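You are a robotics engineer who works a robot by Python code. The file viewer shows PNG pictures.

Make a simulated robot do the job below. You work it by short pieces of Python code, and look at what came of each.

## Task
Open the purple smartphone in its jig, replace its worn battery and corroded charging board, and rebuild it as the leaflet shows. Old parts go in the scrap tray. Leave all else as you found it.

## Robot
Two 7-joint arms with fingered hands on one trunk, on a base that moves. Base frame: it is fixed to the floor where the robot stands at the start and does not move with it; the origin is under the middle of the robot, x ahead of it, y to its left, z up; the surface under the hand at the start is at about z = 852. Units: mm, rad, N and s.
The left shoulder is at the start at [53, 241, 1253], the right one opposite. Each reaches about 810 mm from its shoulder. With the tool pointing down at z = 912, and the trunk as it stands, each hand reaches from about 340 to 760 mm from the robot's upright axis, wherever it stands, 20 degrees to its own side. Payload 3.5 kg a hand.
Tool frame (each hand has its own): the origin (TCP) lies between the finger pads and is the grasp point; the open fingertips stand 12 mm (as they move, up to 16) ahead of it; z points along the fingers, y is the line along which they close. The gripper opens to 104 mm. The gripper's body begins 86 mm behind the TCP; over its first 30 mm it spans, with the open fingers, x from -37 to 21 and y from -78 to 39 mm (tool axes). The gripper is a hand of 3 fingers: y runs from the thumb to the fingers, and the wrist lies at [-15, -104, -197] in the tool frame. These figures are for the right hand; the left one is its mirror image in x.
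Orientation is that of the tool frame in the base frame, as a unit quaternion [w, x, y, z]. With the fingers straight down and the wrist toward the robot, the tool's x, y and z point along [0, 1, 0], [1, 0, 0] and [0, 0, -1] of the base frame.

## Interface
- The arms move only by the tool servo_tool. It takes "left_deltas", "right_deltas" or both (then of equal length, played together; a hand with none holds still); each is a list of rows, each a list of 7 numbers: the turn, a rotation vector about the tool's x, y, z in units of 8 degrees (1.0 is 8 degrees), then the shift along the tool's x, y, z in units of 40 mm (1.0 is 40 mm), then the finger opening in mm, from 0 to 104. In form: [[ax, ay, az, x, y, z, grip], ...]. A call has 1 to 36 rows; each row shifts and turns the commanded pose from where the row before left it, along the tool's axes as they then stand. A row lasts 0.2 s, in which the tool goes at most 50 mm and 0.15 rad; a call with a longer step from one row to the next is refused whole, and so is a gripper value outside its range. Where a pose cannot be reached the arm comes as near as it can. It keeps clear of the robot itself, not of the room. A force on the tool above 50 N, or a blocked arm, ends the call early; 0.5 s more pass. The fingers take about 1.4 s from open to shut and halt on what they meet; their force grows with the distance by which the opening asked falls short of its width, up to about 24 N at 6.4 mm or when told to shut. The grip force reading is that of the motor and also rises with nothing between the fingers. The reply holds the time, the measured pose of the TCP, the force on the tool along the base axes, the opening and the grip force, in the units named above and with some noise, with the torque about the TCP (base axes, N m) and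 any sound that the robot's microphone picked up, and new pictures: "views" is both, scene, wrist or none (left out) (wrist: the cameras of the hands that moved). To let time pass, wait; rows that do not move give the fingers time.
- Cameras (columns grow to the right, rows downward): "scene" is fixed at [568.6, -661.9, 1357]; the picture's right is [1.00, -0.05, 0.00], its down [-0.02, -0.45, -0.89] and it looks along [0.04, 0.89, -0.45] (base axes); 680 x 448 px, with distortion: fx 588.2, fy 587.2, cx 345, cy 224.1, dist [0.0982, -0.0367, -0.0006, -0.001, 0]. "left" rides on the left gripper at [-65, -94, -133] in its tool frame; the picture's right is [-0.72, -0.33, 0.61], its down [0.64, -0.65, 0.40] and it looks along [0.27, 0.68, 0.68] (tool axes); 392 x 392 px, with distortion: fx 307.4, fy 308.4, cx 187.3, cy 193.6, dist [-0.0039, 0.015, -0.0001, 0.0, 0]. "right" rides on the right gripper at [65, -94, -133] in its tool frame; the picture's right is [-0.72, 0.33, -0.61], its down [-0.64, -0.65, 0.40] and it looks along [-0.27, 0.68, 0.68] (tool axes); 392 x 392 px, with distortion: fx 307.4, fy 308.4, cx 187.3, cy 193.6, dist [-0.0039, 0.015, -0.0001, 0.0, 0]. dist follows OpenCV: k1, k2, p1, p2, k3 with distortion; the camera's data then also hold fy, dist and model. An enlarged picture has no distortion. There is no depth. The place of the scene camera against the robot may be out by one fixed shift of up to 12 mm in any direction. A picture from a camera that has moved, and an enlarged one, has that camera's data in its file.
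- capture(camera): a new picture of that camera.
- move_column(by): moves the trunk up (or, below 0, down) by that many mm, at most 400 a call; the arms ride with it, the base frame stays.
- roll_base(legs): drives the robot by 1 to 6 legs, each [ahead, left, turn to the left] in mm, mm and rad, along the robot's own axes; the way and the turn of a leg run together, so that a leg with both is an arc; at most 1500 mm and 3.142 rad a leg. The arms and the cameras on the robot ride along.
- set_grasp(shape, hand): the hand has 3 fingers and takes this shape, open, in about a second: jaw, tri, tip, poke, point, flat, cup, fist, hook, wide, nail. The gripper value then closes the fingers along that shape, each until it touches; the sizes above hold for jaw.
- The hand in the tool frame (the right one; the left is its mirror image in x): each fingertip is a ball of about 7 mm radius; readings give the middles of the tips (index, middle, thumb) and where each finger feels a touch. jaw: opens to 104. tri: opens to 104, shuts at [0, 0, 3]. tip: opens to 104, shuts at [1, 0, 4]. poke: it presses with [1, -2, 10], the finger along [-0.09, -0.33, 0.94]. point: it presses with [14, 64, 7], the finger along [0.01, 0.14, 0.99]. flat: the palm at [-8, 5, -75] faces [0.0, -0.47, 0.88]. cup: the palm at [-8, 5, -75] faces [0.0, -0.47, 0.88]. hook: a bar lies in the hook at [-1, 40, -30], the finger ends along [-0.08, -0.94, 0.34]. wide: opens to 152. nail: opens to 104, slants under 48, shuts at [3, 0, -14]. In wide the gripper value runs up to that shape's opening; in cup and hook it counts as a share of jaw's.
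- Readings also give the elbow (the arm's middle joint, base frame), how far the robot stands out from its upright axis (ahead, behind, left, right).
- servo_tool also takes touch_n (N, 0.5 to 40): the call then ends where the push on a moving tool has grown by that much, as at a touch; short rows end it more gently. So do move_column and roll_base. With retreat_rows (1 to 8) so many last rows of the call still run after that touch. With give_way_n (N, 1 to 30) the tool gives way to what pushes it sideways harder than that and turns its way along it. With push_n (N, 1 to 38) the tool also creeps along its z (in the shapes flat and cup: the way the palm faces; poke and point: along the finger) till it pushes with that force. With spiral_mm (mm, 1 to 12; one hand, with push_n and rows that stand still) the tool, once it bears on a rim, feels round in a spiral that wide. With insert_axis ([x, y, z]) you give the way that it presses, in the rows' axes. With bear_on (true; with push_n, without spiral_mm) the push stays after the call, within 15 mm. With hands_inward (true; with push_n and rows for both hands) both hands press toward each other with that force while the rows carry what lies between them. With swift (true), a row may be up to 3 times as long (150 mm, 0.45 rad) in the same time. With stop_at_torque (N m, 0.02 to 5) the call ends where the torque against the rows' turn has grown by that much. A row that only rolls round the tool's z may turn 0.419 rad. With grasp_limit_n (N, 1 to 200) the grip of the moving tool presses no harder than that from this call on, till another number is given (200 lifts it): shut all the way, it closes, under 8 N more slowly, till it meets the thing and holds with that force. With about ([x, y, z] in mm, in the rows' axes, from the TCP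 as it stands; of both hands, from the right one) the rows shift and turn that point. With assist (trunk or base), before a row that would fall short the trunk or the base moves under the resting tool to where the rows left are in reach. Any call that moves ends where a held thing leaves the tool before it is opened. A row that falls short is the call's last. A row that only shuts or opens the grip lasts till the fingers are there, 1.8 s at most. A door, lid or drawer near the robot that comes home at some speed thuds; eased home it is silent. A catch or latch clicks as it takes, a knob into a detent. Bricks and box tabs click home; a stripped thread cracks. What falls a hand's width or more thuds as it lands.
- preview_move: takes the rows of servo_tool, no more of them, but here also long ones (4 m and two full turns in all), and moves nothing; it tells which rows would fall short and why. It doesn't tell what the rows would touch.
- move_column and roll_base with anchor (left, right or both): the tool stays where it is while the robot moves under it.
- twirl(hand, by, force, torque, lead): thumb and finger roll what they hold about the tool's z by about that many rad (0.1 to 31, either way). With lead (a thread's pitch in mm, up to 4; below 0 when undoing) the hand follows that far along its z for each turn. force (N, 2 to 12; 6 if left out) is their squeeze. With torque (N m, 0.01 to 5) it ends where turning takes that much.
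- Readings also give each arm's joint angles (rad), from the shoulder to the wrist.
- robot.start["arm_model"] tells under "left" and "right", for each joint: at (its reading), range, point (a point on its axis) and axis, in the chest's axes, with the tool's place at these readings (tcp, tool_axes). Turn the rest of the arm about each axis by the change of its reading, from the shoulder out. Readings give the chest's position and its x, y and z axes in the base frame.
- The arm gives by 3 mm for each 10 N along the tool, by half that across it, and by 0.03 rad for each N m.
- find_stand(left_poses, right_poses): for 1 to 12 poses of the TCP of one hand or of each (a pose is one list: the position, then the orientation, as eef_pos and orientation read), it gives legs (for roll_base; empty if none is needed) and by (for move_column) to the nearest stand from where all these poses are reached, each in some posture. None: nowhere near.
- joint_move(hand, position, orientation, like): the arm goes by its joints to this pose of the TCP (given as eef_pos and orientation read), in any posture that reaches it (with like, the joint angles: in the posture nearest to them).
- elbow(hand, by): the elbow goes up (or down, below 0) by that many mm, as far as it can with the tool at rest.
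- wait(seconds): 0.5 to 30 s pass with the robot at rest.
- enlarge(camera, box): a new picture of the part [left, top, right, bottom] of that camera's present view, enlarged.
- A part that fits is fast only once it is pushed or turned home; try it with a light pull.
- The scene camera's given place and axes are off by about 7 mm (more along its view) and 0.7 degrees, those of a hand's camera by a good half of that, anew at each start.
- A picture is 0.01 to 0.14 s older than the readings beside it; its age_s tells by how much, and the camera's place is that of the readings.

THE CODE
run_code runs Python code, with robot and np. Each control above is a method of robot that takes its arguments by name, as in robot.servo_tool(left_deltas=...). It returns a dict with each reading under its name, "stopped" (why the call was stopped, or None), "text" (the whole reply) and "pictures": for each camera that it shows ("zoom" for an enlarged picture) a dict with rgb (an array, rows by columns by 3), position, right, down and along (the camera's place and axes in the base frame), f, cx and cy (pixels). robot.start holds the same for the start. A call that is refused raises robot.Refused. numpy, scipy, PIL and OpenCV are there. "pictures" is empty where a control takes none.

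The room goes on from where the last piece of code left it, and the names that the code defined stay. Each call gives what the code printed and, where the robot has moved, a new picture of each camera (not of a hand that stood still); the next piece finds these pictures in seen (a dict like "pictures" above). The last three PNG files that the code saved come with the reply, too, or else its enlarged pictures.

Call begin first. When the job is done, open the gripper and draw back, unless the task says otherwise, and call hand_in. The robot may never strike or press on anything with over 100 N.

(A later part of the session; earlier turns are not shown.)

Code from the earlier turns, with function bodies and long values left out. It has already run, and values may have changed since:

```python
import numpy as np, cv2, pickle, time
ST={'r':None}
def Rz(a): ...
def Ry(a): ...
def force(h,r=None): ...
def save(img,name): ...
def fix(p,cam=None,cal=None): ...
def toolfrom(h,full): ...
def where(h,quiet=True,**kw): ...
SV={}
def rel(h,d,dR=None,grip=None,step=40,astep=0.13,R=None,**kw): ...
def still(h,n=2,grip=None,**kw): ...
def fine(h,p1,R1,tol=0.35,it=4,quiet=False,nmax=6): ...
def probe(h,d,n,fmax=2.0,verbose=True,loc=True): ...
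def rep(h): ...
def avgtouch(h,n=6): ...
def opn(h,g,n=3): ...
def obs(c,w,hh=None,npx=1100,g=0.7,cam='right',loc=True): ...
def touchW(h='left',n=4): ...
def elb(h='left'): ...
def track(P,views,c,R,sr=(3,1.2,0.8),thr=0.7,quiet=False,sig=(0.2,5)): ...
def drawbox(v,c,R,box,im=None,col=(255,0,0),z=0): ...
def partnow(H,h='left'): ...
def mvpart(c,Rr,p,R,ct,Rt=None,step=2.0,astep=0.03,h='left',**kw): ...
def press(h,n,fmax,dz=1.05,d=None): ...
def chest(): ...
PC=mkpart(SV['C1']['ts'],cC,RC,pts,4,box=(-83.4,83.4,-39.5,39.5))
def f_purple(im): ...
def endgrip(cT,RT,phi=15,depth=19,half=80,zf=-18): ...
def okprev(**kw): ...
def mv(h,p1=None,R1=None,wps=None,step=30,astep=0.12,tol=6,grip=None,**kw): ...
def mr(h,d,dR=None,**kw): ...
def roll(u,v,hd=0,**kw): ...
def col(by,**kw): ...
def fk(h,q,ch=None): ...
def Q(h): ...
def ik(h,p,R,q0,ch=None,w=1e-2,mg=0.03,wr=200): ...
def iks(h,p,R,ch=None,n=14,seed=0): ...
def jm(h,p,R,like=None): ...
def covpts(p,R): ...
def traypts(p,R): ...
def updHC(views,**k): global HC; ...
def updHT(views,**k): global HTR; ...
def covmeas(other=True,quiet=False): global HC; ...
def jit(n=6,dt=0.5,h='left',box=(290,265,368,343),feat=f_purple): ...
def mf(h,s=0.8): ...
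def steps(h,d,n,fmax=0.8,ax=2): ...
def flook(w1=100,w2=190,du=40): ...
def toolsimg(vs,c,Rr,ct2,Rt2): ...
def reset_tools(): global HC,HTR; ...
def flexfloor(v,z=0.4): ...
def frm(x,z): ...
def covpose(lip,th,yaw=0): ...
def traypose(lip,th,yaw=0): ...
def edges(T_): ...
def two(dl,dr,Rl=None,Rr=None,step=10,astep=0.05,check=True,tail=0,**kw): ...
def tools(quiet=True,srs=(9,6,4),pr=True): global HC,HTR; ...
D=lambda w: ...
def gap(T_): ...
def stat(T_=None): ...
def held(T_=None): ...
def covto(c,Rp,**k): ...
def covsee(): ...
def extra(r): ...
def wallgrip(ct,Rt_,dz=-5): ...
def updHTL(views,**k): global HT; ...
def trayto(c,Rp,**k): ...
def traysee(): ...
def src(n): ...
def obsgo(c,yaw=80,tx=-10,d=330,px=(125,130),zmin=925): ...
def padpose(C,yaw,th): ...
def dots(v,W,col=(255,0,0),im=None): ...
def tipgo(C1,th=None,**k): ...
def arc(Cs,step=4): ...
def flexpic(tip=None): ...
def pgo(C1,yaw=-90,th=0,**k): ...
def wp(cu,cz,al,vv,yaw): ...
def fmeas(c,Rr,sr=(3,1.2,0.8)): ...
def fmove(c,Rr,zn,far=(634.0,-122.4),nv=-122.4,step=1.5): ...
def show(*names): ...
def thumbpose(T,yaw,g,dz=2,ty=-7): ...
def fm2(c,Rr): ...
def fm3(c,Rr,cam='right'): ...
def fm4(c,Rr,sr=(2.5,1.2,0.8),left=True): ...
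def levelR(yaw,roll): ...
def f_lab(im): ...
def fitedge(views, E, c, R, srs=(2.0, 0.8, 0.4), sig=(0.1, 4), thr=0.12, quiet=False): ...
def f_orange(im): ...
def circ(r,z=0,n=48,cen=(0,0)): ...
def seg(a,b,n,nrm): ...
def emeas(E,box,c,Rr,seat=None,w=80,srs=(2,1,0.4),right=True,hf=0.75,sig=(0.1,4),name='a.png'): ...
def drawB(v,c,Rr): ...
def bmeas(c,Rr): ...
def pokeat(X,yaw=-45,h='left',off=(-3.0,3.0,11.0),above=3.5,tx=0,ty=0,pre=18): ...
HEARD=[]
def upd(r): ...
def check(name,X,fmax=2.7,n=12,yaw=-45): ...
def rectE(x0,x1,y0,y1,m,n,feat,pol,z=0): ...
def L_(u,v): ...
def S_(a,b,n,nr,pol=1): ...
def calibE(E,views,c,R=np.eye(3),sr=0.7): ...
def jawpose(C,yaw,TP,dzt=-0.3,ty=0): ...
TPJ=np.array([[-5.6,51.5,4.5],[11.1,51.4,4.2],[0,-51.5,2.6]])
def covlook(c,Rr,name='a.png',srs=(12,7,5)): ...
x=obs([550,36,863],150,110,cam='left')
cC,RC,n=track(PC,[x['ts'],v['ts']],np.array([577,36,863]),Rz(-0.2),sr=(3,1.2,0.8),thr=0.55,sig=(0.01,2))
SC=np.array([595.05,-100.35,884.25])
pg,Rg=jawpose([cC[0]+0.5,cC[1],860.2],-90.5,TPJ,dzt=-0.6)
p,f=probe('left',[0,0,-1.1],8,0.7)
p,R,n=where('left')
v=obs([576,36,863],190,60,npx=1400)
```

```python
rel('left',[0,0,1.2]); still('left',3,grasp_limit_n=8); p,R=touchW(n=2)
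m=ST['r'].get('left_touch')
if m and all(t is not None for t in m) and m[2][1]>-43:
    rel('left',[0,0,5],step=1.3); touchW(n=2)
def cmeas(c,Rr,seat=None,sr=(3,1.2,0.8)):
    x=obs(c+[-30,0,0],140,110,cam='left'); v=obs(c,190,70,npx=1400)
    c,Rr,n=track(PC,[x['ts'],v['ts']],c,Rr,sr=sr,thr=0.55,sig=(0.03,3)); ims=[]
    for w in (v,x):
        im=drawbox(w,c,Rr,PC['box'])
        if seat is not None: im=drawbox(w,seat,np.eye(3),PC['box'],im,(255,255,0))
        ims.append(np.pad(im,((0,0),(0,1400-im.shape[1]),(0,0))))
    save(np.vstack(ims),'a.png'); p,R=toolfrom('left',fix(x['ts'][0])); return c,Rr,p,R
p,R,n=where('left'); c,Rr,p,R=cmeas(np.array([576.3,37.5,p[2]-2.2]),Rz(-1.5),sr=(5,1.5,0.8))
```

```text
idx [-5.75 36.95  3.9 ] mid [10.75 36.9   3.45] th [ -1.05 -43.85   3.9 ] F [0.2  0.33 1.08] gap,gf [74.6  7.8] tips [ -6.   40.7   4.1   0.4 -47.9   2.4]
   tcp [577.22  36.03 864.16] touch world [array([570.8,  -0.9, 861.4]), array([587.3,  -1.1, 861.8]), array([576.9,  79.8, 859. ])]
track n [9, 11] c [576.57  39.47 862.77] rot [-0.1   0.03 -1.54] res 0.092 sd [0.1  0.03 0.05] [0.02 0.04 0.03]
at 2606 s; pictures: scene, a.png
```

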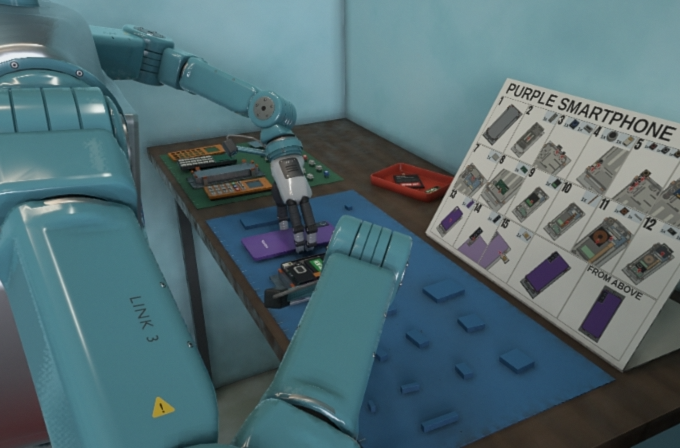

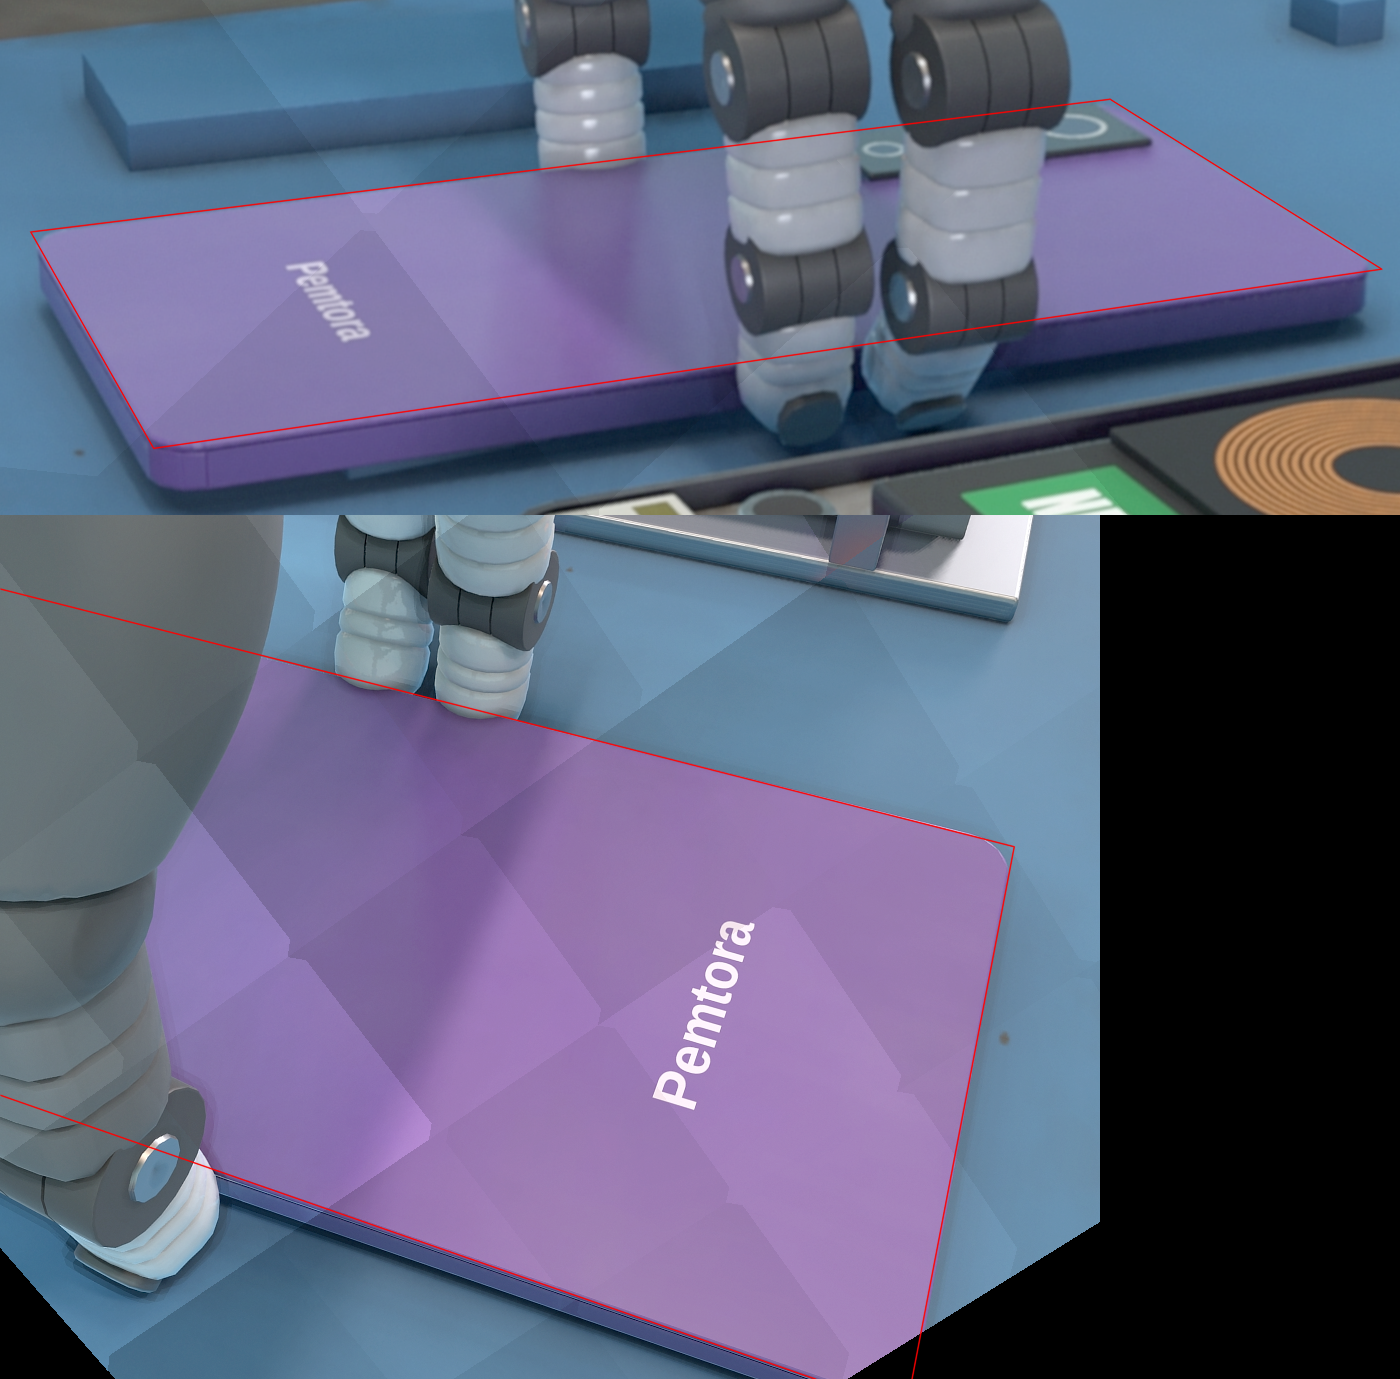

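```python
still('left',2,grasp_limit_n=3); still('left',3,grip=87); rel('left',[0,1.5,3],step=1.5); still('left',2)
c,Rr,p,R=cmeas(c,Rr); yC=np.degrees(np.arctan2(Rr[1,0],Rr[0,0]))
pg,Rg=jawpose([c[0]+0.3,c[1],860.3],-90+yC+0.4,TPJ,dzt=0.1)
p,R=fine('left',pg+[0,0,2.2],Rg,it=4,tol=0.45); print(p+TPJ@R.T)
p,f=probe('left',[0,0,-1.05],4,0.4); p,R,n=where('left'); print(p+TPJ@R.T)
```

```text
track n [13, 11] c [576.63  39.45 862.51] rot [ 0.1  -0.23 -1.36] res 0.122 sd [0.1  0.03 0.02] [0.02 0.02 0.03]
 fine left n 6 e [-1.5   1.88 -1.59] er [ 0.73 -0.44  0.41]
 fine left n 6 e [1.57 0.96 0.98] er [-0.04  0.55 -0.53]
 fine left n 6 e [-1.21 -1.12 -0.73] er [ 0.05 -0.59  0.38]
 fine left n 6 e [ 1.22 -0.08  0.77] er [-0.03  0.52 -0.55]
 fine left n 6 e [-0.63  0.81 -0.1 ] er [0.13 0.21 0.11]
[[571.01 -12.79 862.49]
 [587.71 -13.   862.85]
 [578.54  90.11 862.53]]
   0 [577.5   38.81 865.48] F [-0.06  0.15  0.26] gap 83.0 None
   1 [577.46  38.79 864.48] F [ 0.12 -0.24 -0.25] gap 83.0 None
   2 [577.43  38.72 863.44] F [-0.1   0.11  0.37] gap 83.0 None
   3 [577.51  38.69 863.23] F [ 0.21 -0.56  1.72] gap 87.6 [None, None, [-1.8, -53.9, 10.8]]
[[570.9  -12.81 859.45]
 [587.6  -13.05 859.78]
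 [578.59  90.07 859.77]]
at 2618 s; pictures: scene, left, a.png
```

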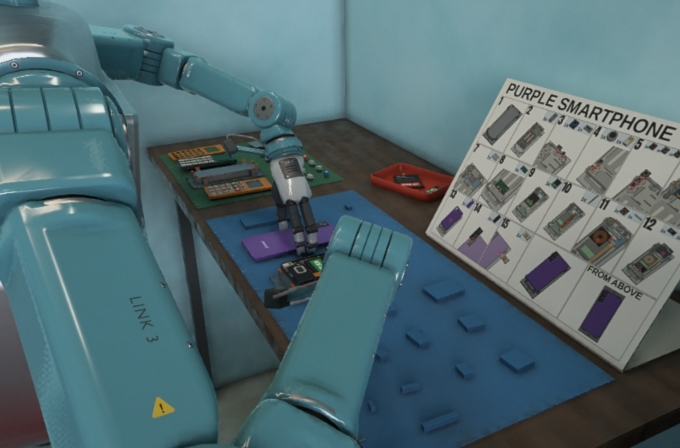

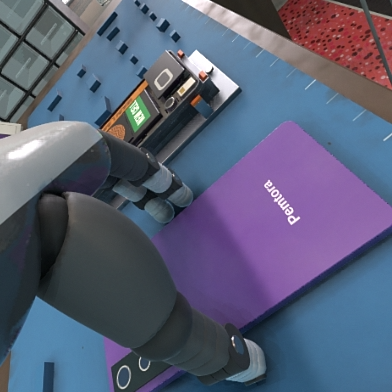

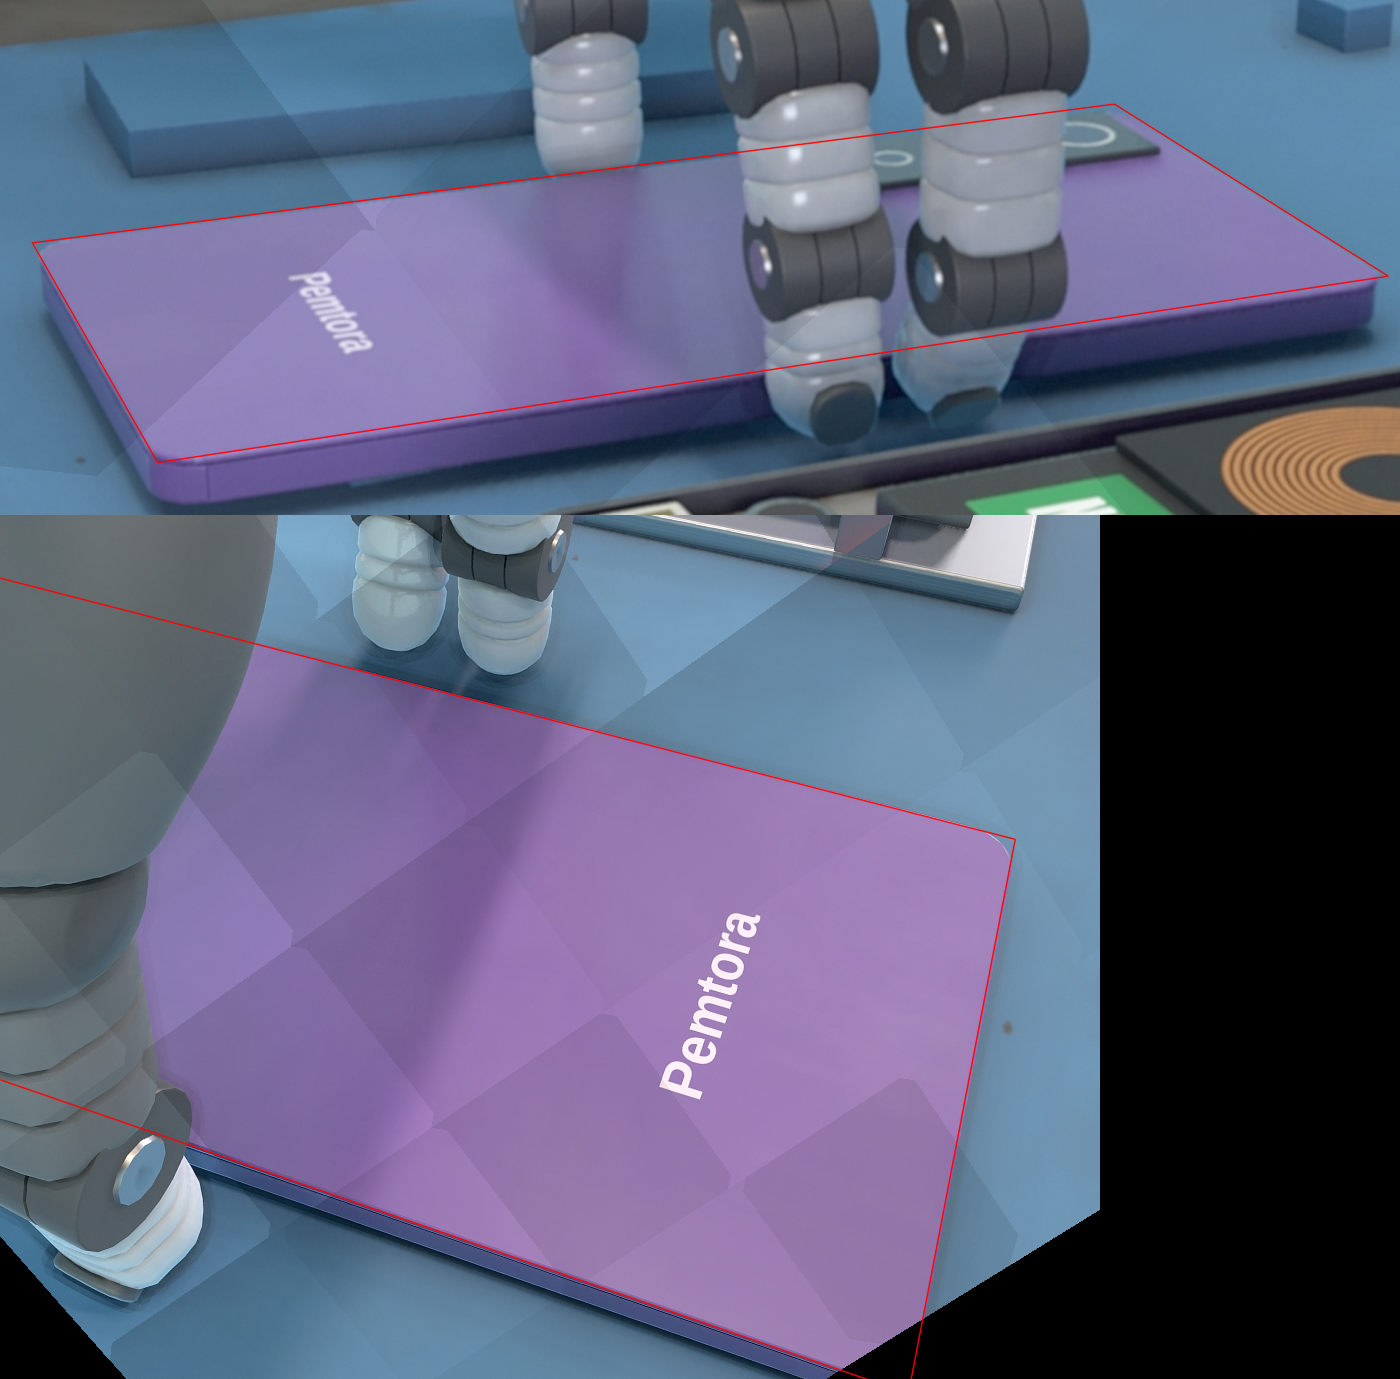

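```python
rel('left',[0,0.3,0.6]); r=still('left',5,grip=62,grasp_limit_n=7); p,R=touchW(n=2)
rel('left',[0,0,5],step=1.3); p,R=touchW(n=2)
c,Rr,p,R=cmeas(np.array([c[0],c[1],p[2]-1.5]),Rr,sr=(5,1.5,0.8)); HCv=(R.T@(c-p),R.T@Rr); print(HCv[0])
```

```text
idx [-5.55 38.75  4.4 ] mid [10.85 39.65  4.25] th [ -0.65 -43.35   4.95] F [-0.1  -0.25  1.78] gap,gf [76.4   7.05] tips [ -6.   43.9   4.   -0.2 -46.5   3.1]
   tcp [577.84  39.41 863.73] touch world [array([571.5,   0.7, 859.9]), array([587.9,  -0.5, 860.1]), array([578.1,  82.7, 858.1])]
   idx [-5.9 38.8  4.1] mid [11.4  39.6   4.15] th [  0.35 -40.25   3.  ] F [-0.08 -0.02 -0.35] gap,gf [76.3  7. ] tips [ -6.   43.9   4.   -0.2 -46.5   3.1]
   tcp [577.65  39.42 868.04] touch world [array([571. ,   0.7, 864.6]), array([588.3,  -0.5, 864.6]), array([578.8,  79.6, 864.3])]
track n [9, 6] c [576.35  39.74 866.76] rot [-0.65  0.82 -2.01] res 0.027 sd [0.17 0.04 0.02] [0.01 0.02 0.04]
[-1.21 -0.37  1.21]
at 2623 s; pictures: scene, left, a.png
```

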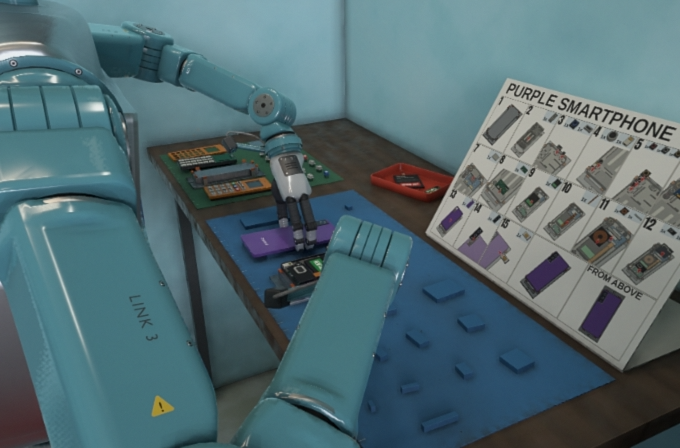

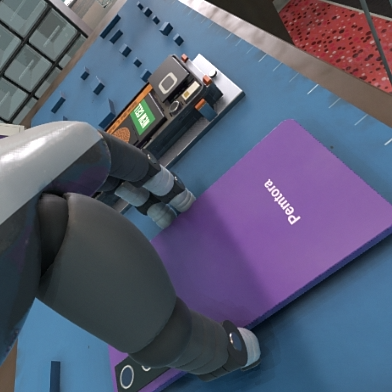

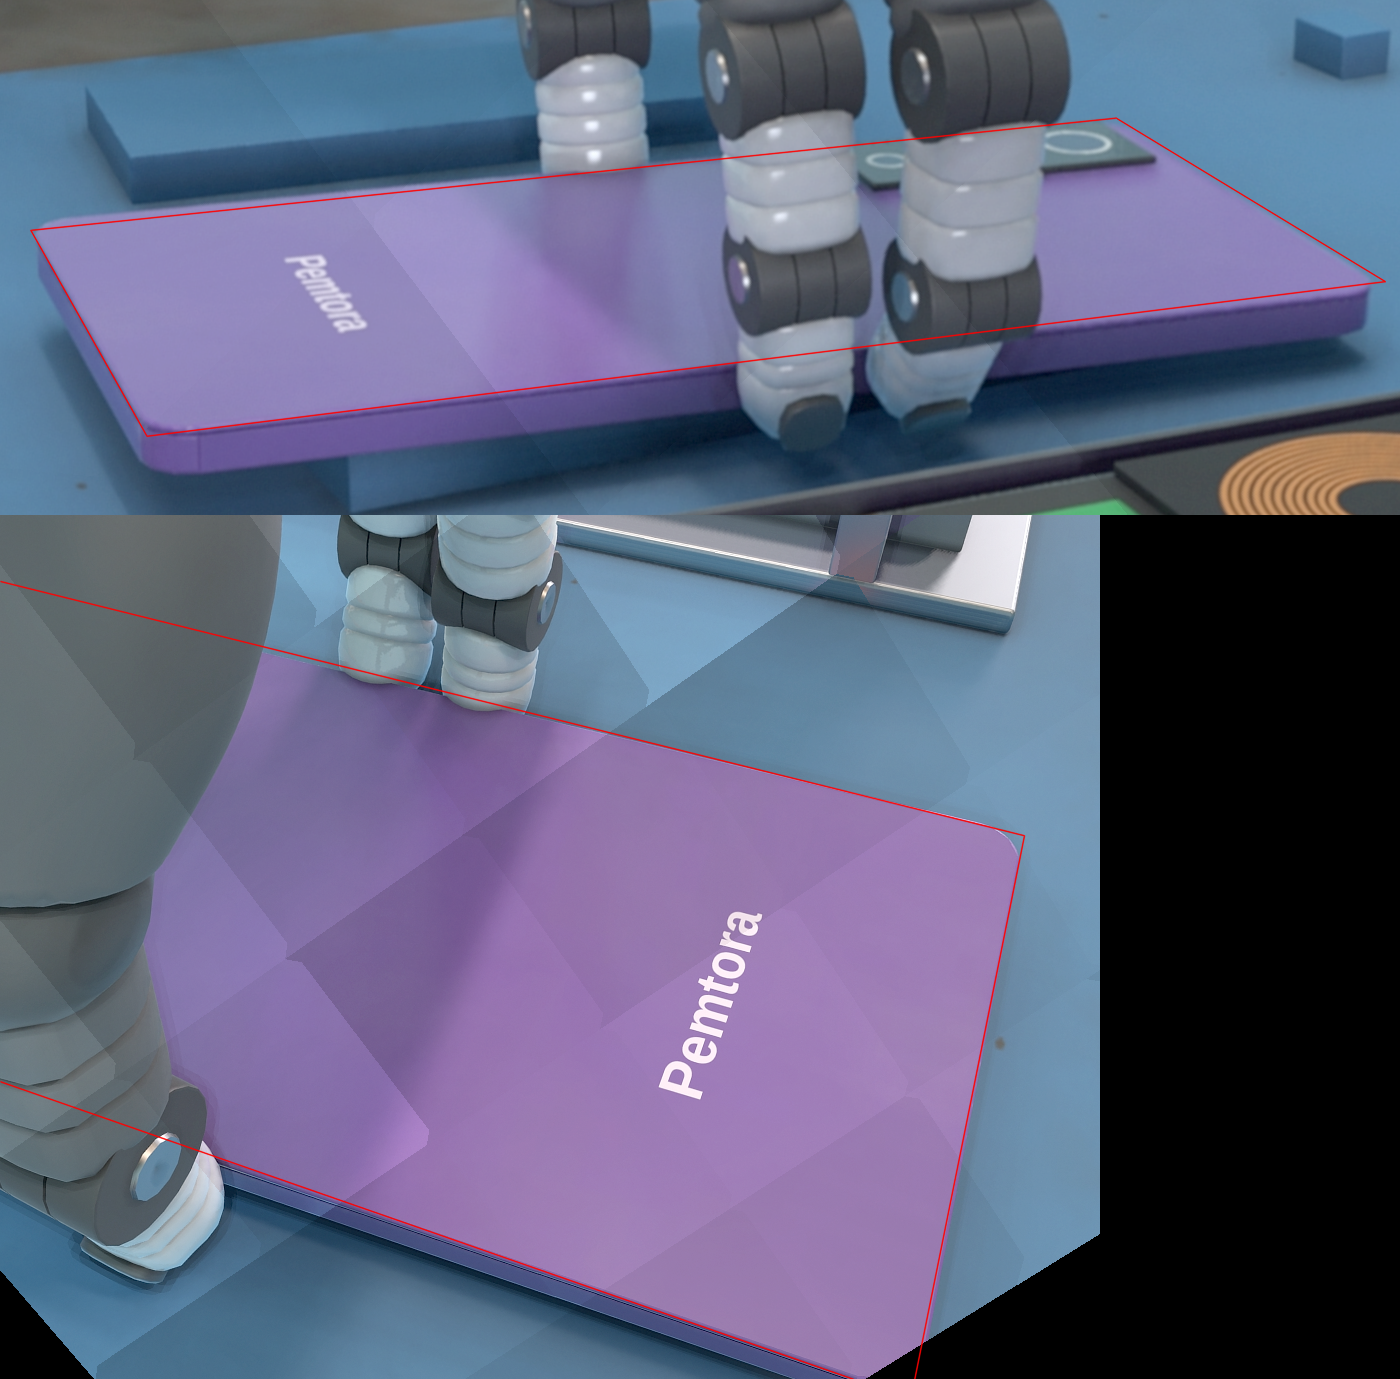

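```python
c,Rr,st=mvpart(c,Rr,p,R,[580,32,898],Ry(-0.3),step=4,astep=0.01)
obsgo([595,-115,886],88,-14,330,(120,125))
if not st:
    c,Rr,p,R=partnow(HCv); c,Rr,st=mvpart(c,Rr,p,R,SC+[0,0,13],Ry(-0.3),step=6,astep=0.01); elb()
c,Rr,p,R=partnow(HCv); c,Rr,p,R=cmeas(c,Rr,SC,sr=(4,1.5,0.8))
```

```text
left p [582.26  32.41 900.  ] F [ 0.09 -0.37 -0.08] gap 79.5 gf 6.5 [[-5.4, 38.6, 4.6], [10.6, 39.8, 3.4], [1.1, -40.7, 2.7]]
observer tcp [ 663.75 -280.01  944.24] cam [ 594.49 -401.05 1050.55]
   elbow [ 427.09 -530.92 1035.2 ] [0.89, 0.691, -0.579, 1.59, 1.698, -1.414, -0.983]
   left p [ 599.09 -100.66  897.5 ] F [ 0.05 -0.23 -0.06] gap 76.1 gf 6.9 [[-6.5, 38.3, 4.1], [11.3, 40.2, 3.7], [0.1, -40.0, 2.8]]
   elbow [ 508.54  259.51 1148.7 ] [1.546, 0.543, -1.709, 1.829, 1.564, -0.759, -0.347]
track n [9, 18] c [ 596.35 -101.27  897.16] rot [ 0.54 -0.61 -0.47] res 0.044 sd [0.1  0.03 0.02] [0.01 0.02 0.03]
at 2633 s; pictures: scene, right, left, a.png
```

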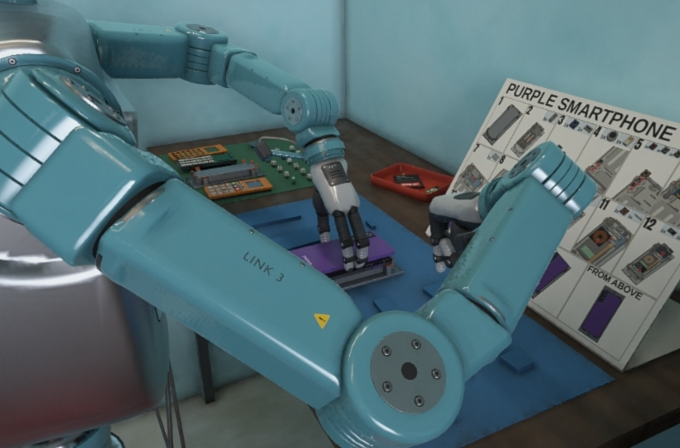

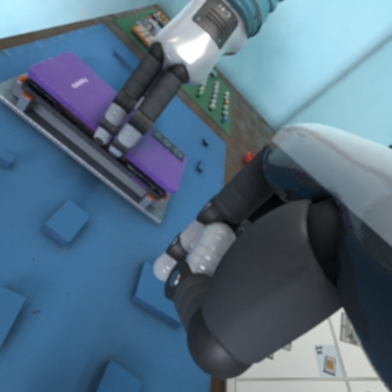

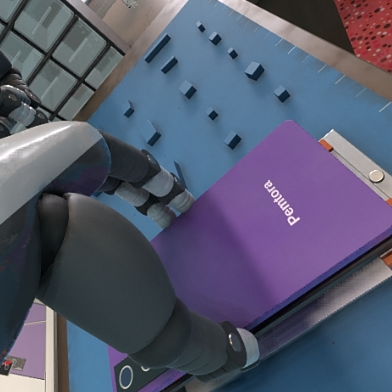

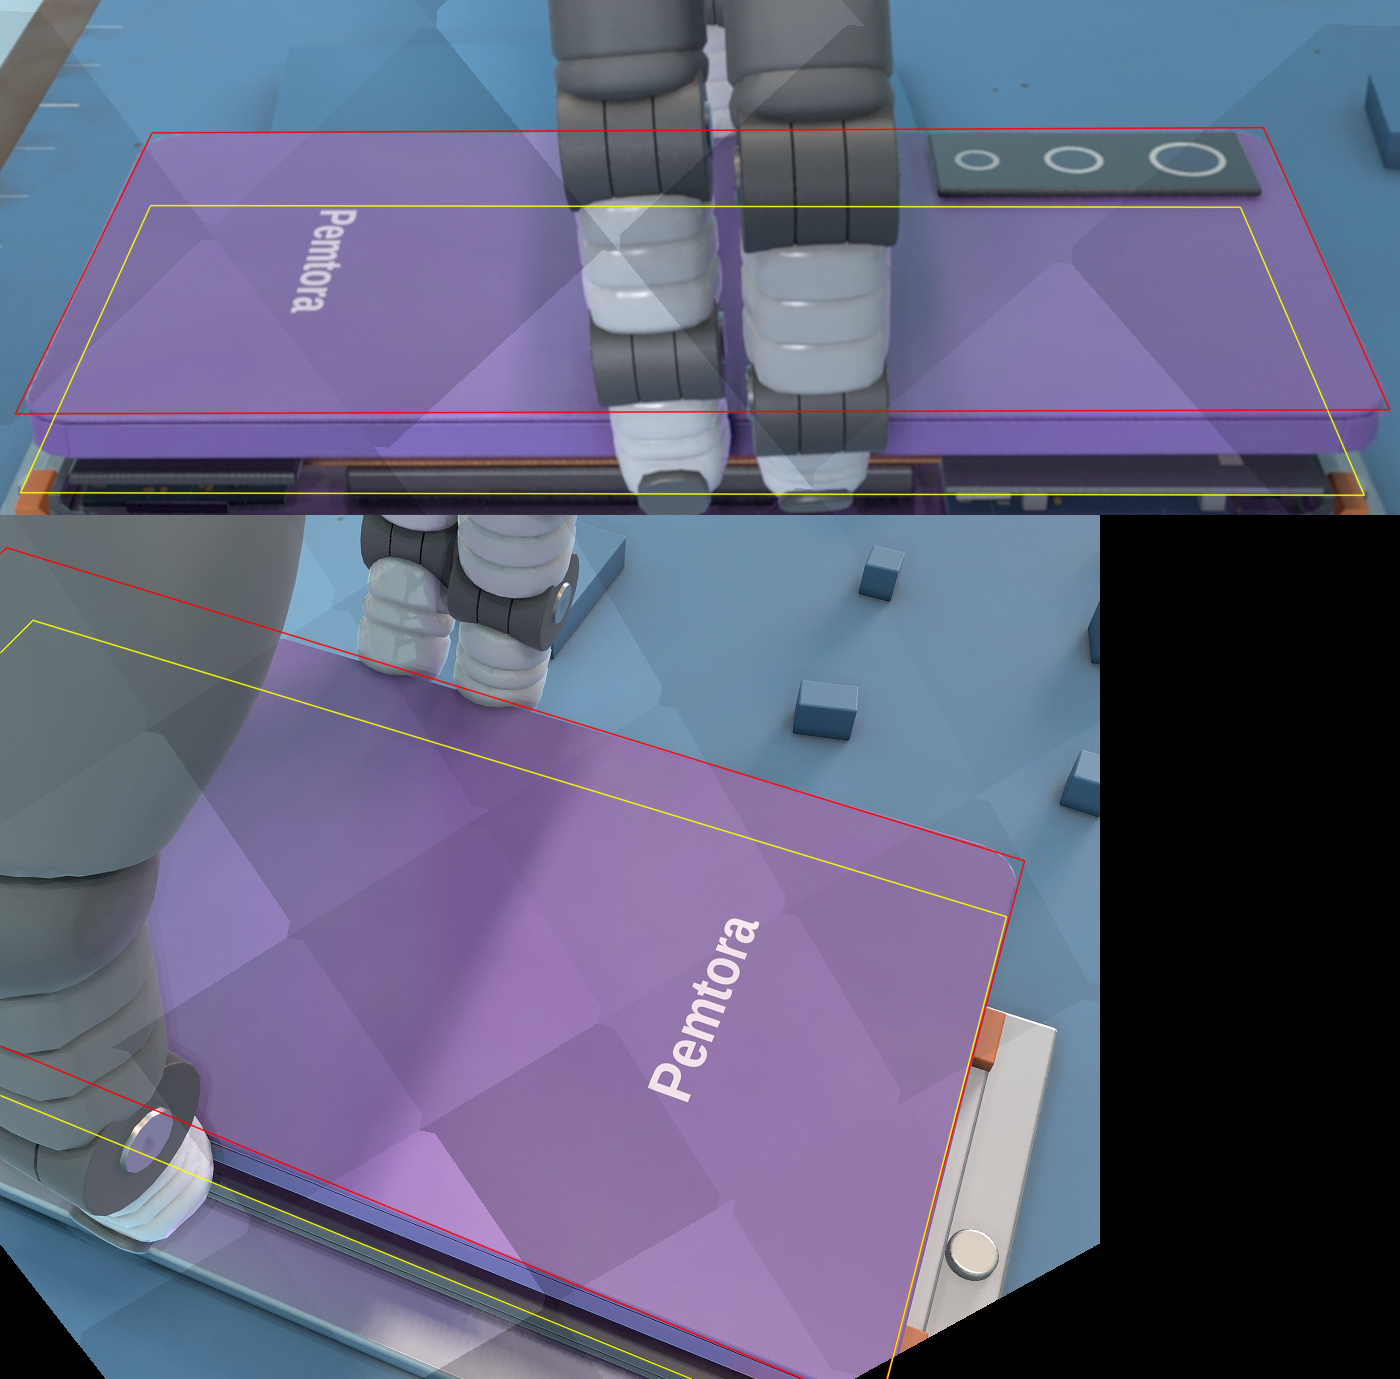

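```python
c,Rr,st=mvpart(c,Rr,p,R,SC+[0,0,7],np.eye(3),step=2,astep=0.01); c,Rr,p,R=cmeas(c,Rr,SC)
c,Rr,st=mvpart(c,Rr,p,R,SC+[0,0,3.2],np.eye(3),step=1.5,astep=0.01); c,Rr,p,R=cmeas(c,Rr,SC)
```

```text
left p [ 597.94 -100.04  891.6 ] F [ 0.07  0.15 -0.08] gap 76.1 gf 7.1 [[-6.0, 39.8, 3.9], [10.7, 39.7, 4.9], [0.4, -39.9, 3.0]]
track n [9, 18] c [595.4  -99.87 891.29] rot [0.4  0.12 0.12] res 0.044 sd [0.1  0.03 0.02] [0.01 0.02 0.03]
   left p [ 597.15 -101.54  888.2 ] F [ 0.32  0.1  -0.49] gap 76.1 gf 6.6 [[-6.5, 39.2, 3.6], [11.0, 40.5, 3.3], [0.5, -40.4, 2.6]]
track n [9, 18] c [ 595.09 -100.84  887.24] rot [-0.1   0.3   0.07] res 0.048 sd [0.1  0.03 0.02] [0.01 0.02 0.02]
at 2637 s; pictures: scene, left, a.png
```

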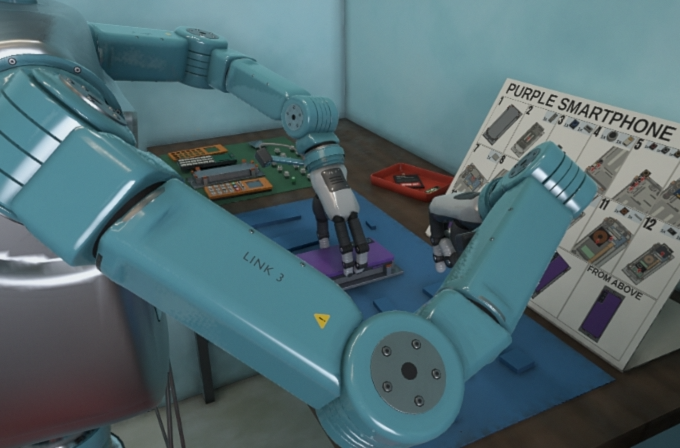

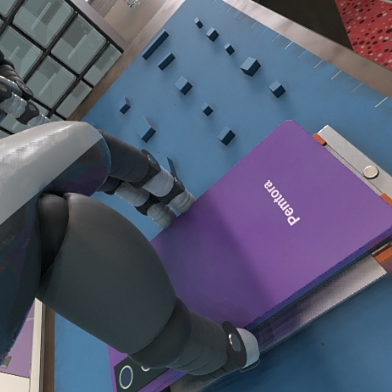

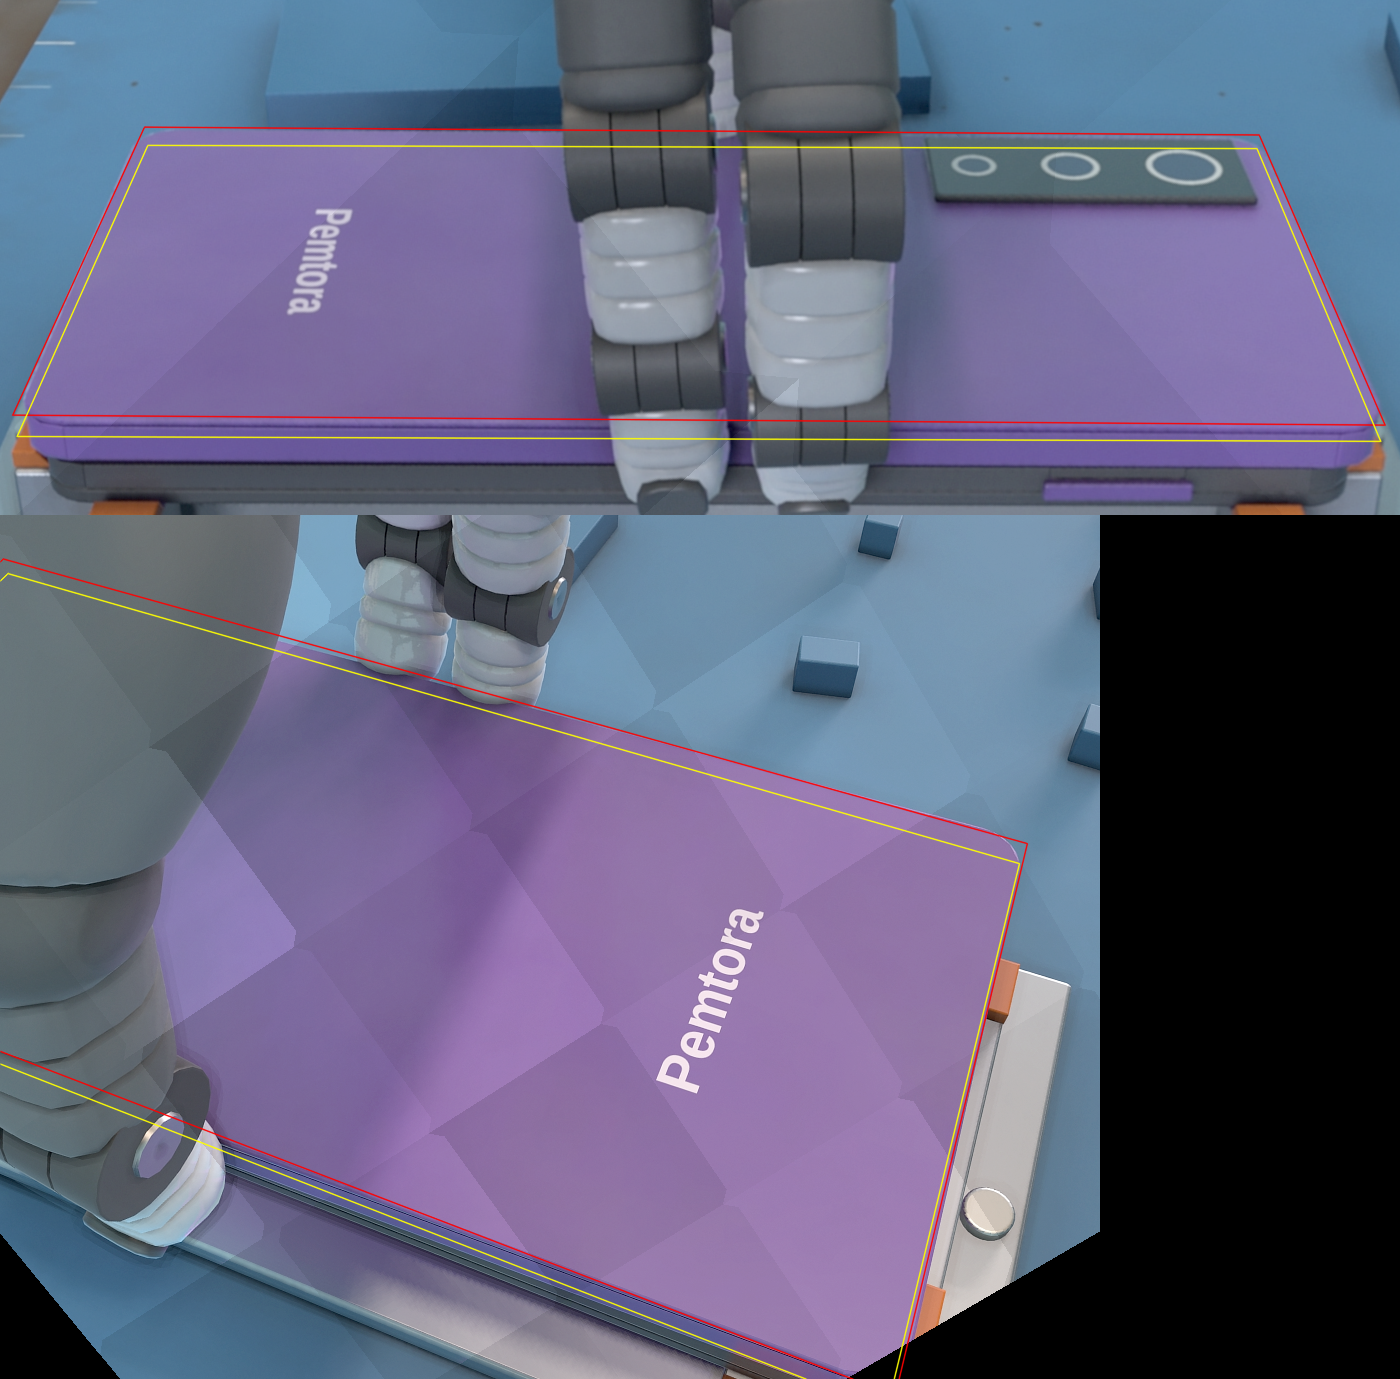

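```python
rel('left',[-0.4,0.45,-0.9]); still('left',2); c,Rr,p,R=cmeas(c+[-0.4,0.45,-0.9],Rr,SC)
e=np.array([594.75,-100.4])-c[:2]; print(e)
print(press('left',5,3.0,d=[e[0]*0.35,e[1]*0.35,-1.05])); c,Rr,p,R=cmeas(SC+[0,0,0.5],np.eye(3),SC)
```

```text
track n [9, 18] c [ 594.3  -100.6   885.76] rot [-0.08 -0.35 -0.06] res 0.061 sd [0.1  0.03 0.03] [0.01 0.02 0.03]
[0.45 0.2 ]
   left p [596.78 -99.95 886.3 ] F [-0.03 -0.94  0.93] gap 78.7 gf 6.7 [[-7.1, 40.3, 5.2], [12.1, 40.0, 3.6], [0.0, -40.0, 2.8]]
   left p [597.13 -99.89 886.2 ] F [ 0.08 -0.27  1.68] gap 78.2 gf 6.9 [[-6.2, 40.3, 4.5], [10.8, 40.0, 4.3], [0.2, -40.3, 3.4]]
   left p [598.02 -99.63 884.1 ] F [0.08 0.24 3.45] gap 77.9 gf 7.2 [[-5.4, 39.4, 4.5], [11.0, 40.3, 4.3], [0.1, -39.5, 3.3]]
force
track n [13, 18] c [ 594.51 -100.25  884.77] rot [-1.08 -0.39 -0.08] res 0.079 sd [0.1  0.03 0.03] [0.01 0.03 0.03]
at 2641 s; pictures: scene, left, a.png
```

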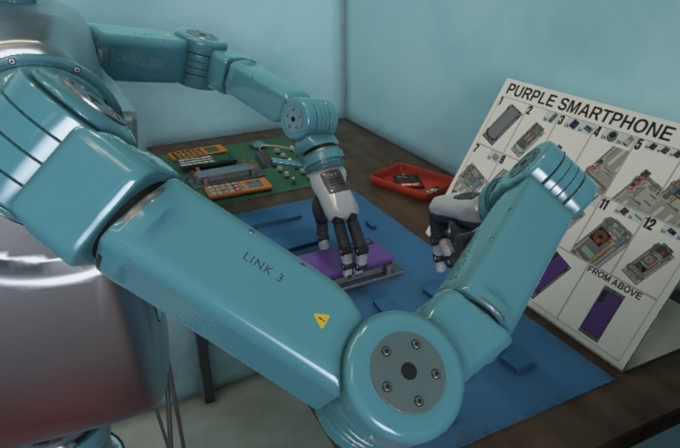

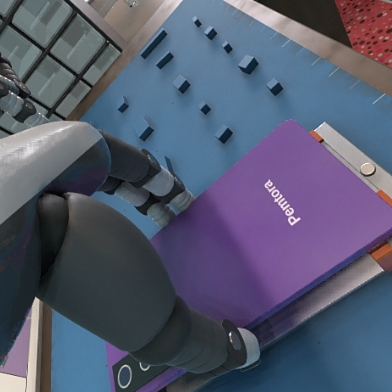

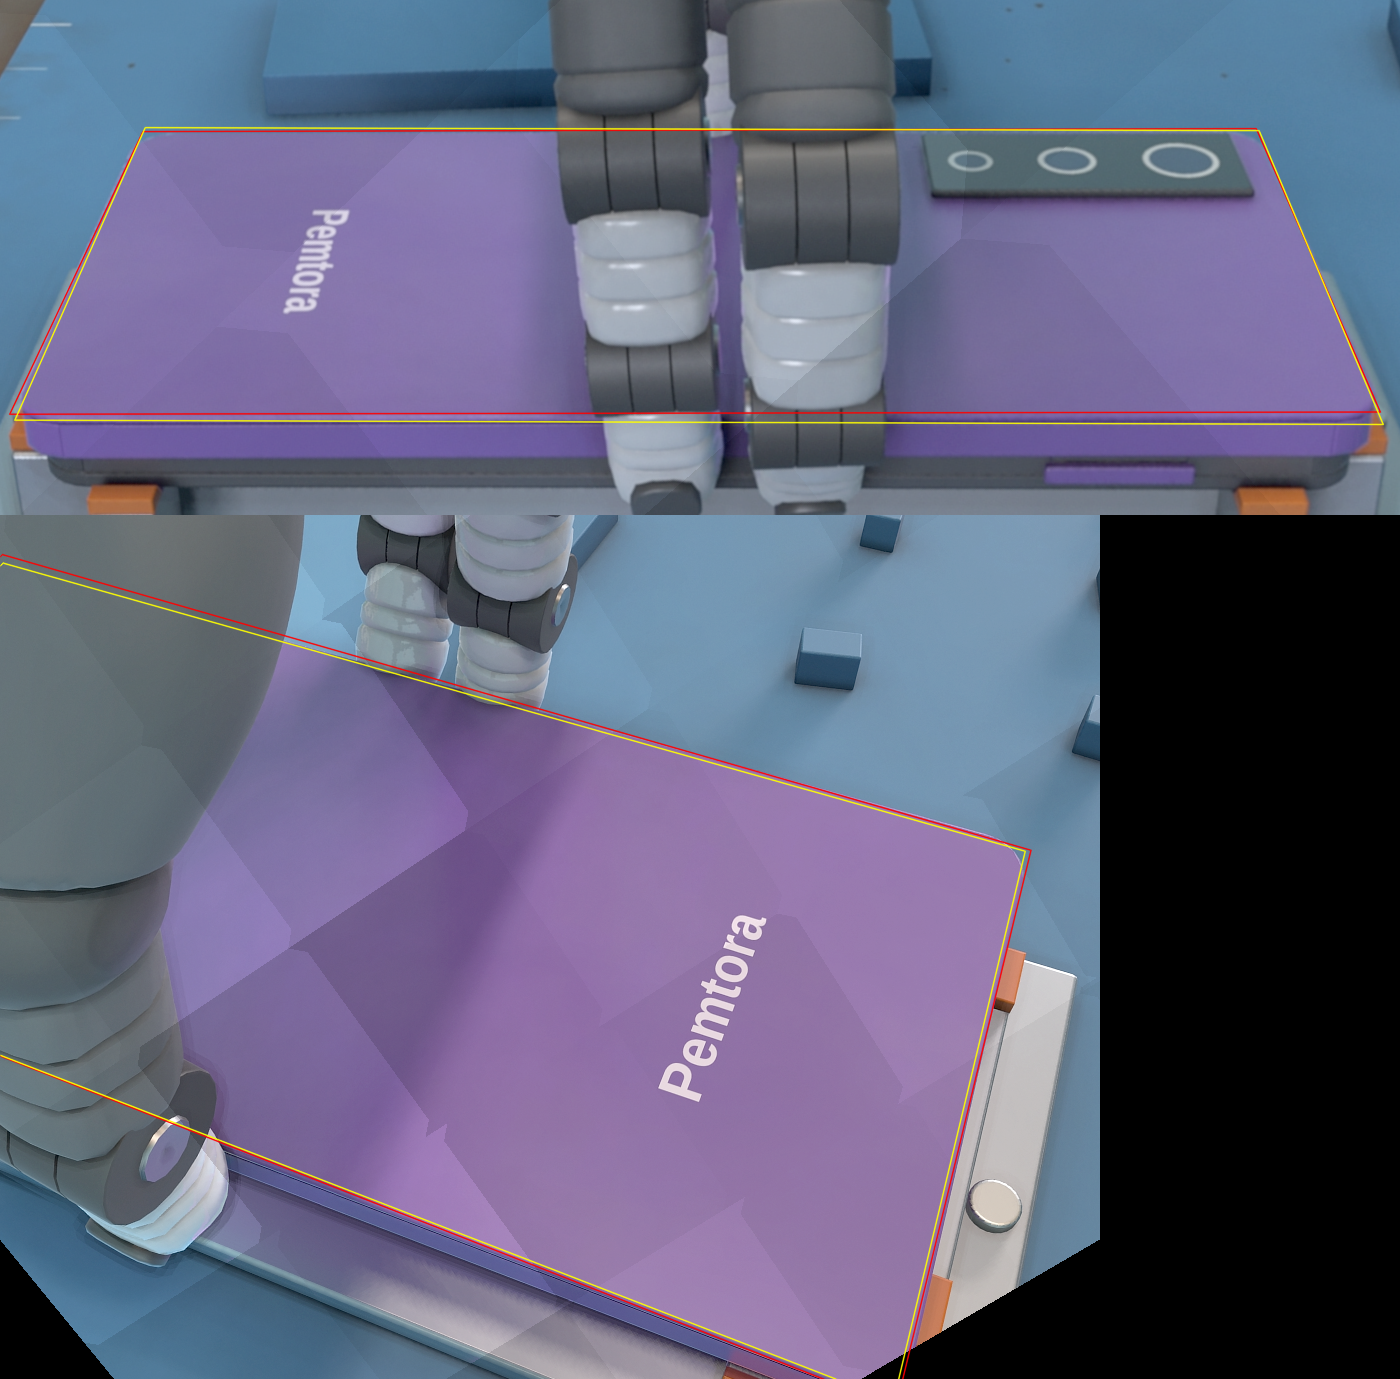

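```python
nh=len(HEARD)
for i in range(2):
    r=rel('left',[0.1,-0.7,0.0]); still('left',3); rep('left')
    if len(HEARD)>nh or abs(force('left')[1])>2: break
c,Rr,p,R=cmeas(SC+[0,0,0.3],np.eye(3),SC)
```

```text
left p [598.47 -99.84 884.2 ] F [-1.24  0.79  3.2 ] gap 77.9 gf 7.3 [[-6.0, 38.8, 4.4], [11.3, 39.4, 4.3], [0.0, -40.4, 3.0]]
   left p [ 597.3  -100.73  885.5 ] F [-1.25  2.18  3.34] gap 77.6 gf 6.9 [[-5.9, 39.0, 4.0], [11.1, 38.9, 3.5], [-0.1, -39.3, 2.2]]
track n [9, 18] c [ 594.56 -100.4   884.77] rot [-0.94 -0.4  -0.13] res 0.052 sd [0.1  0.03 0.03] [0.01 0.02 0.03]
at 2643 s; pictures: scene, a.png
```

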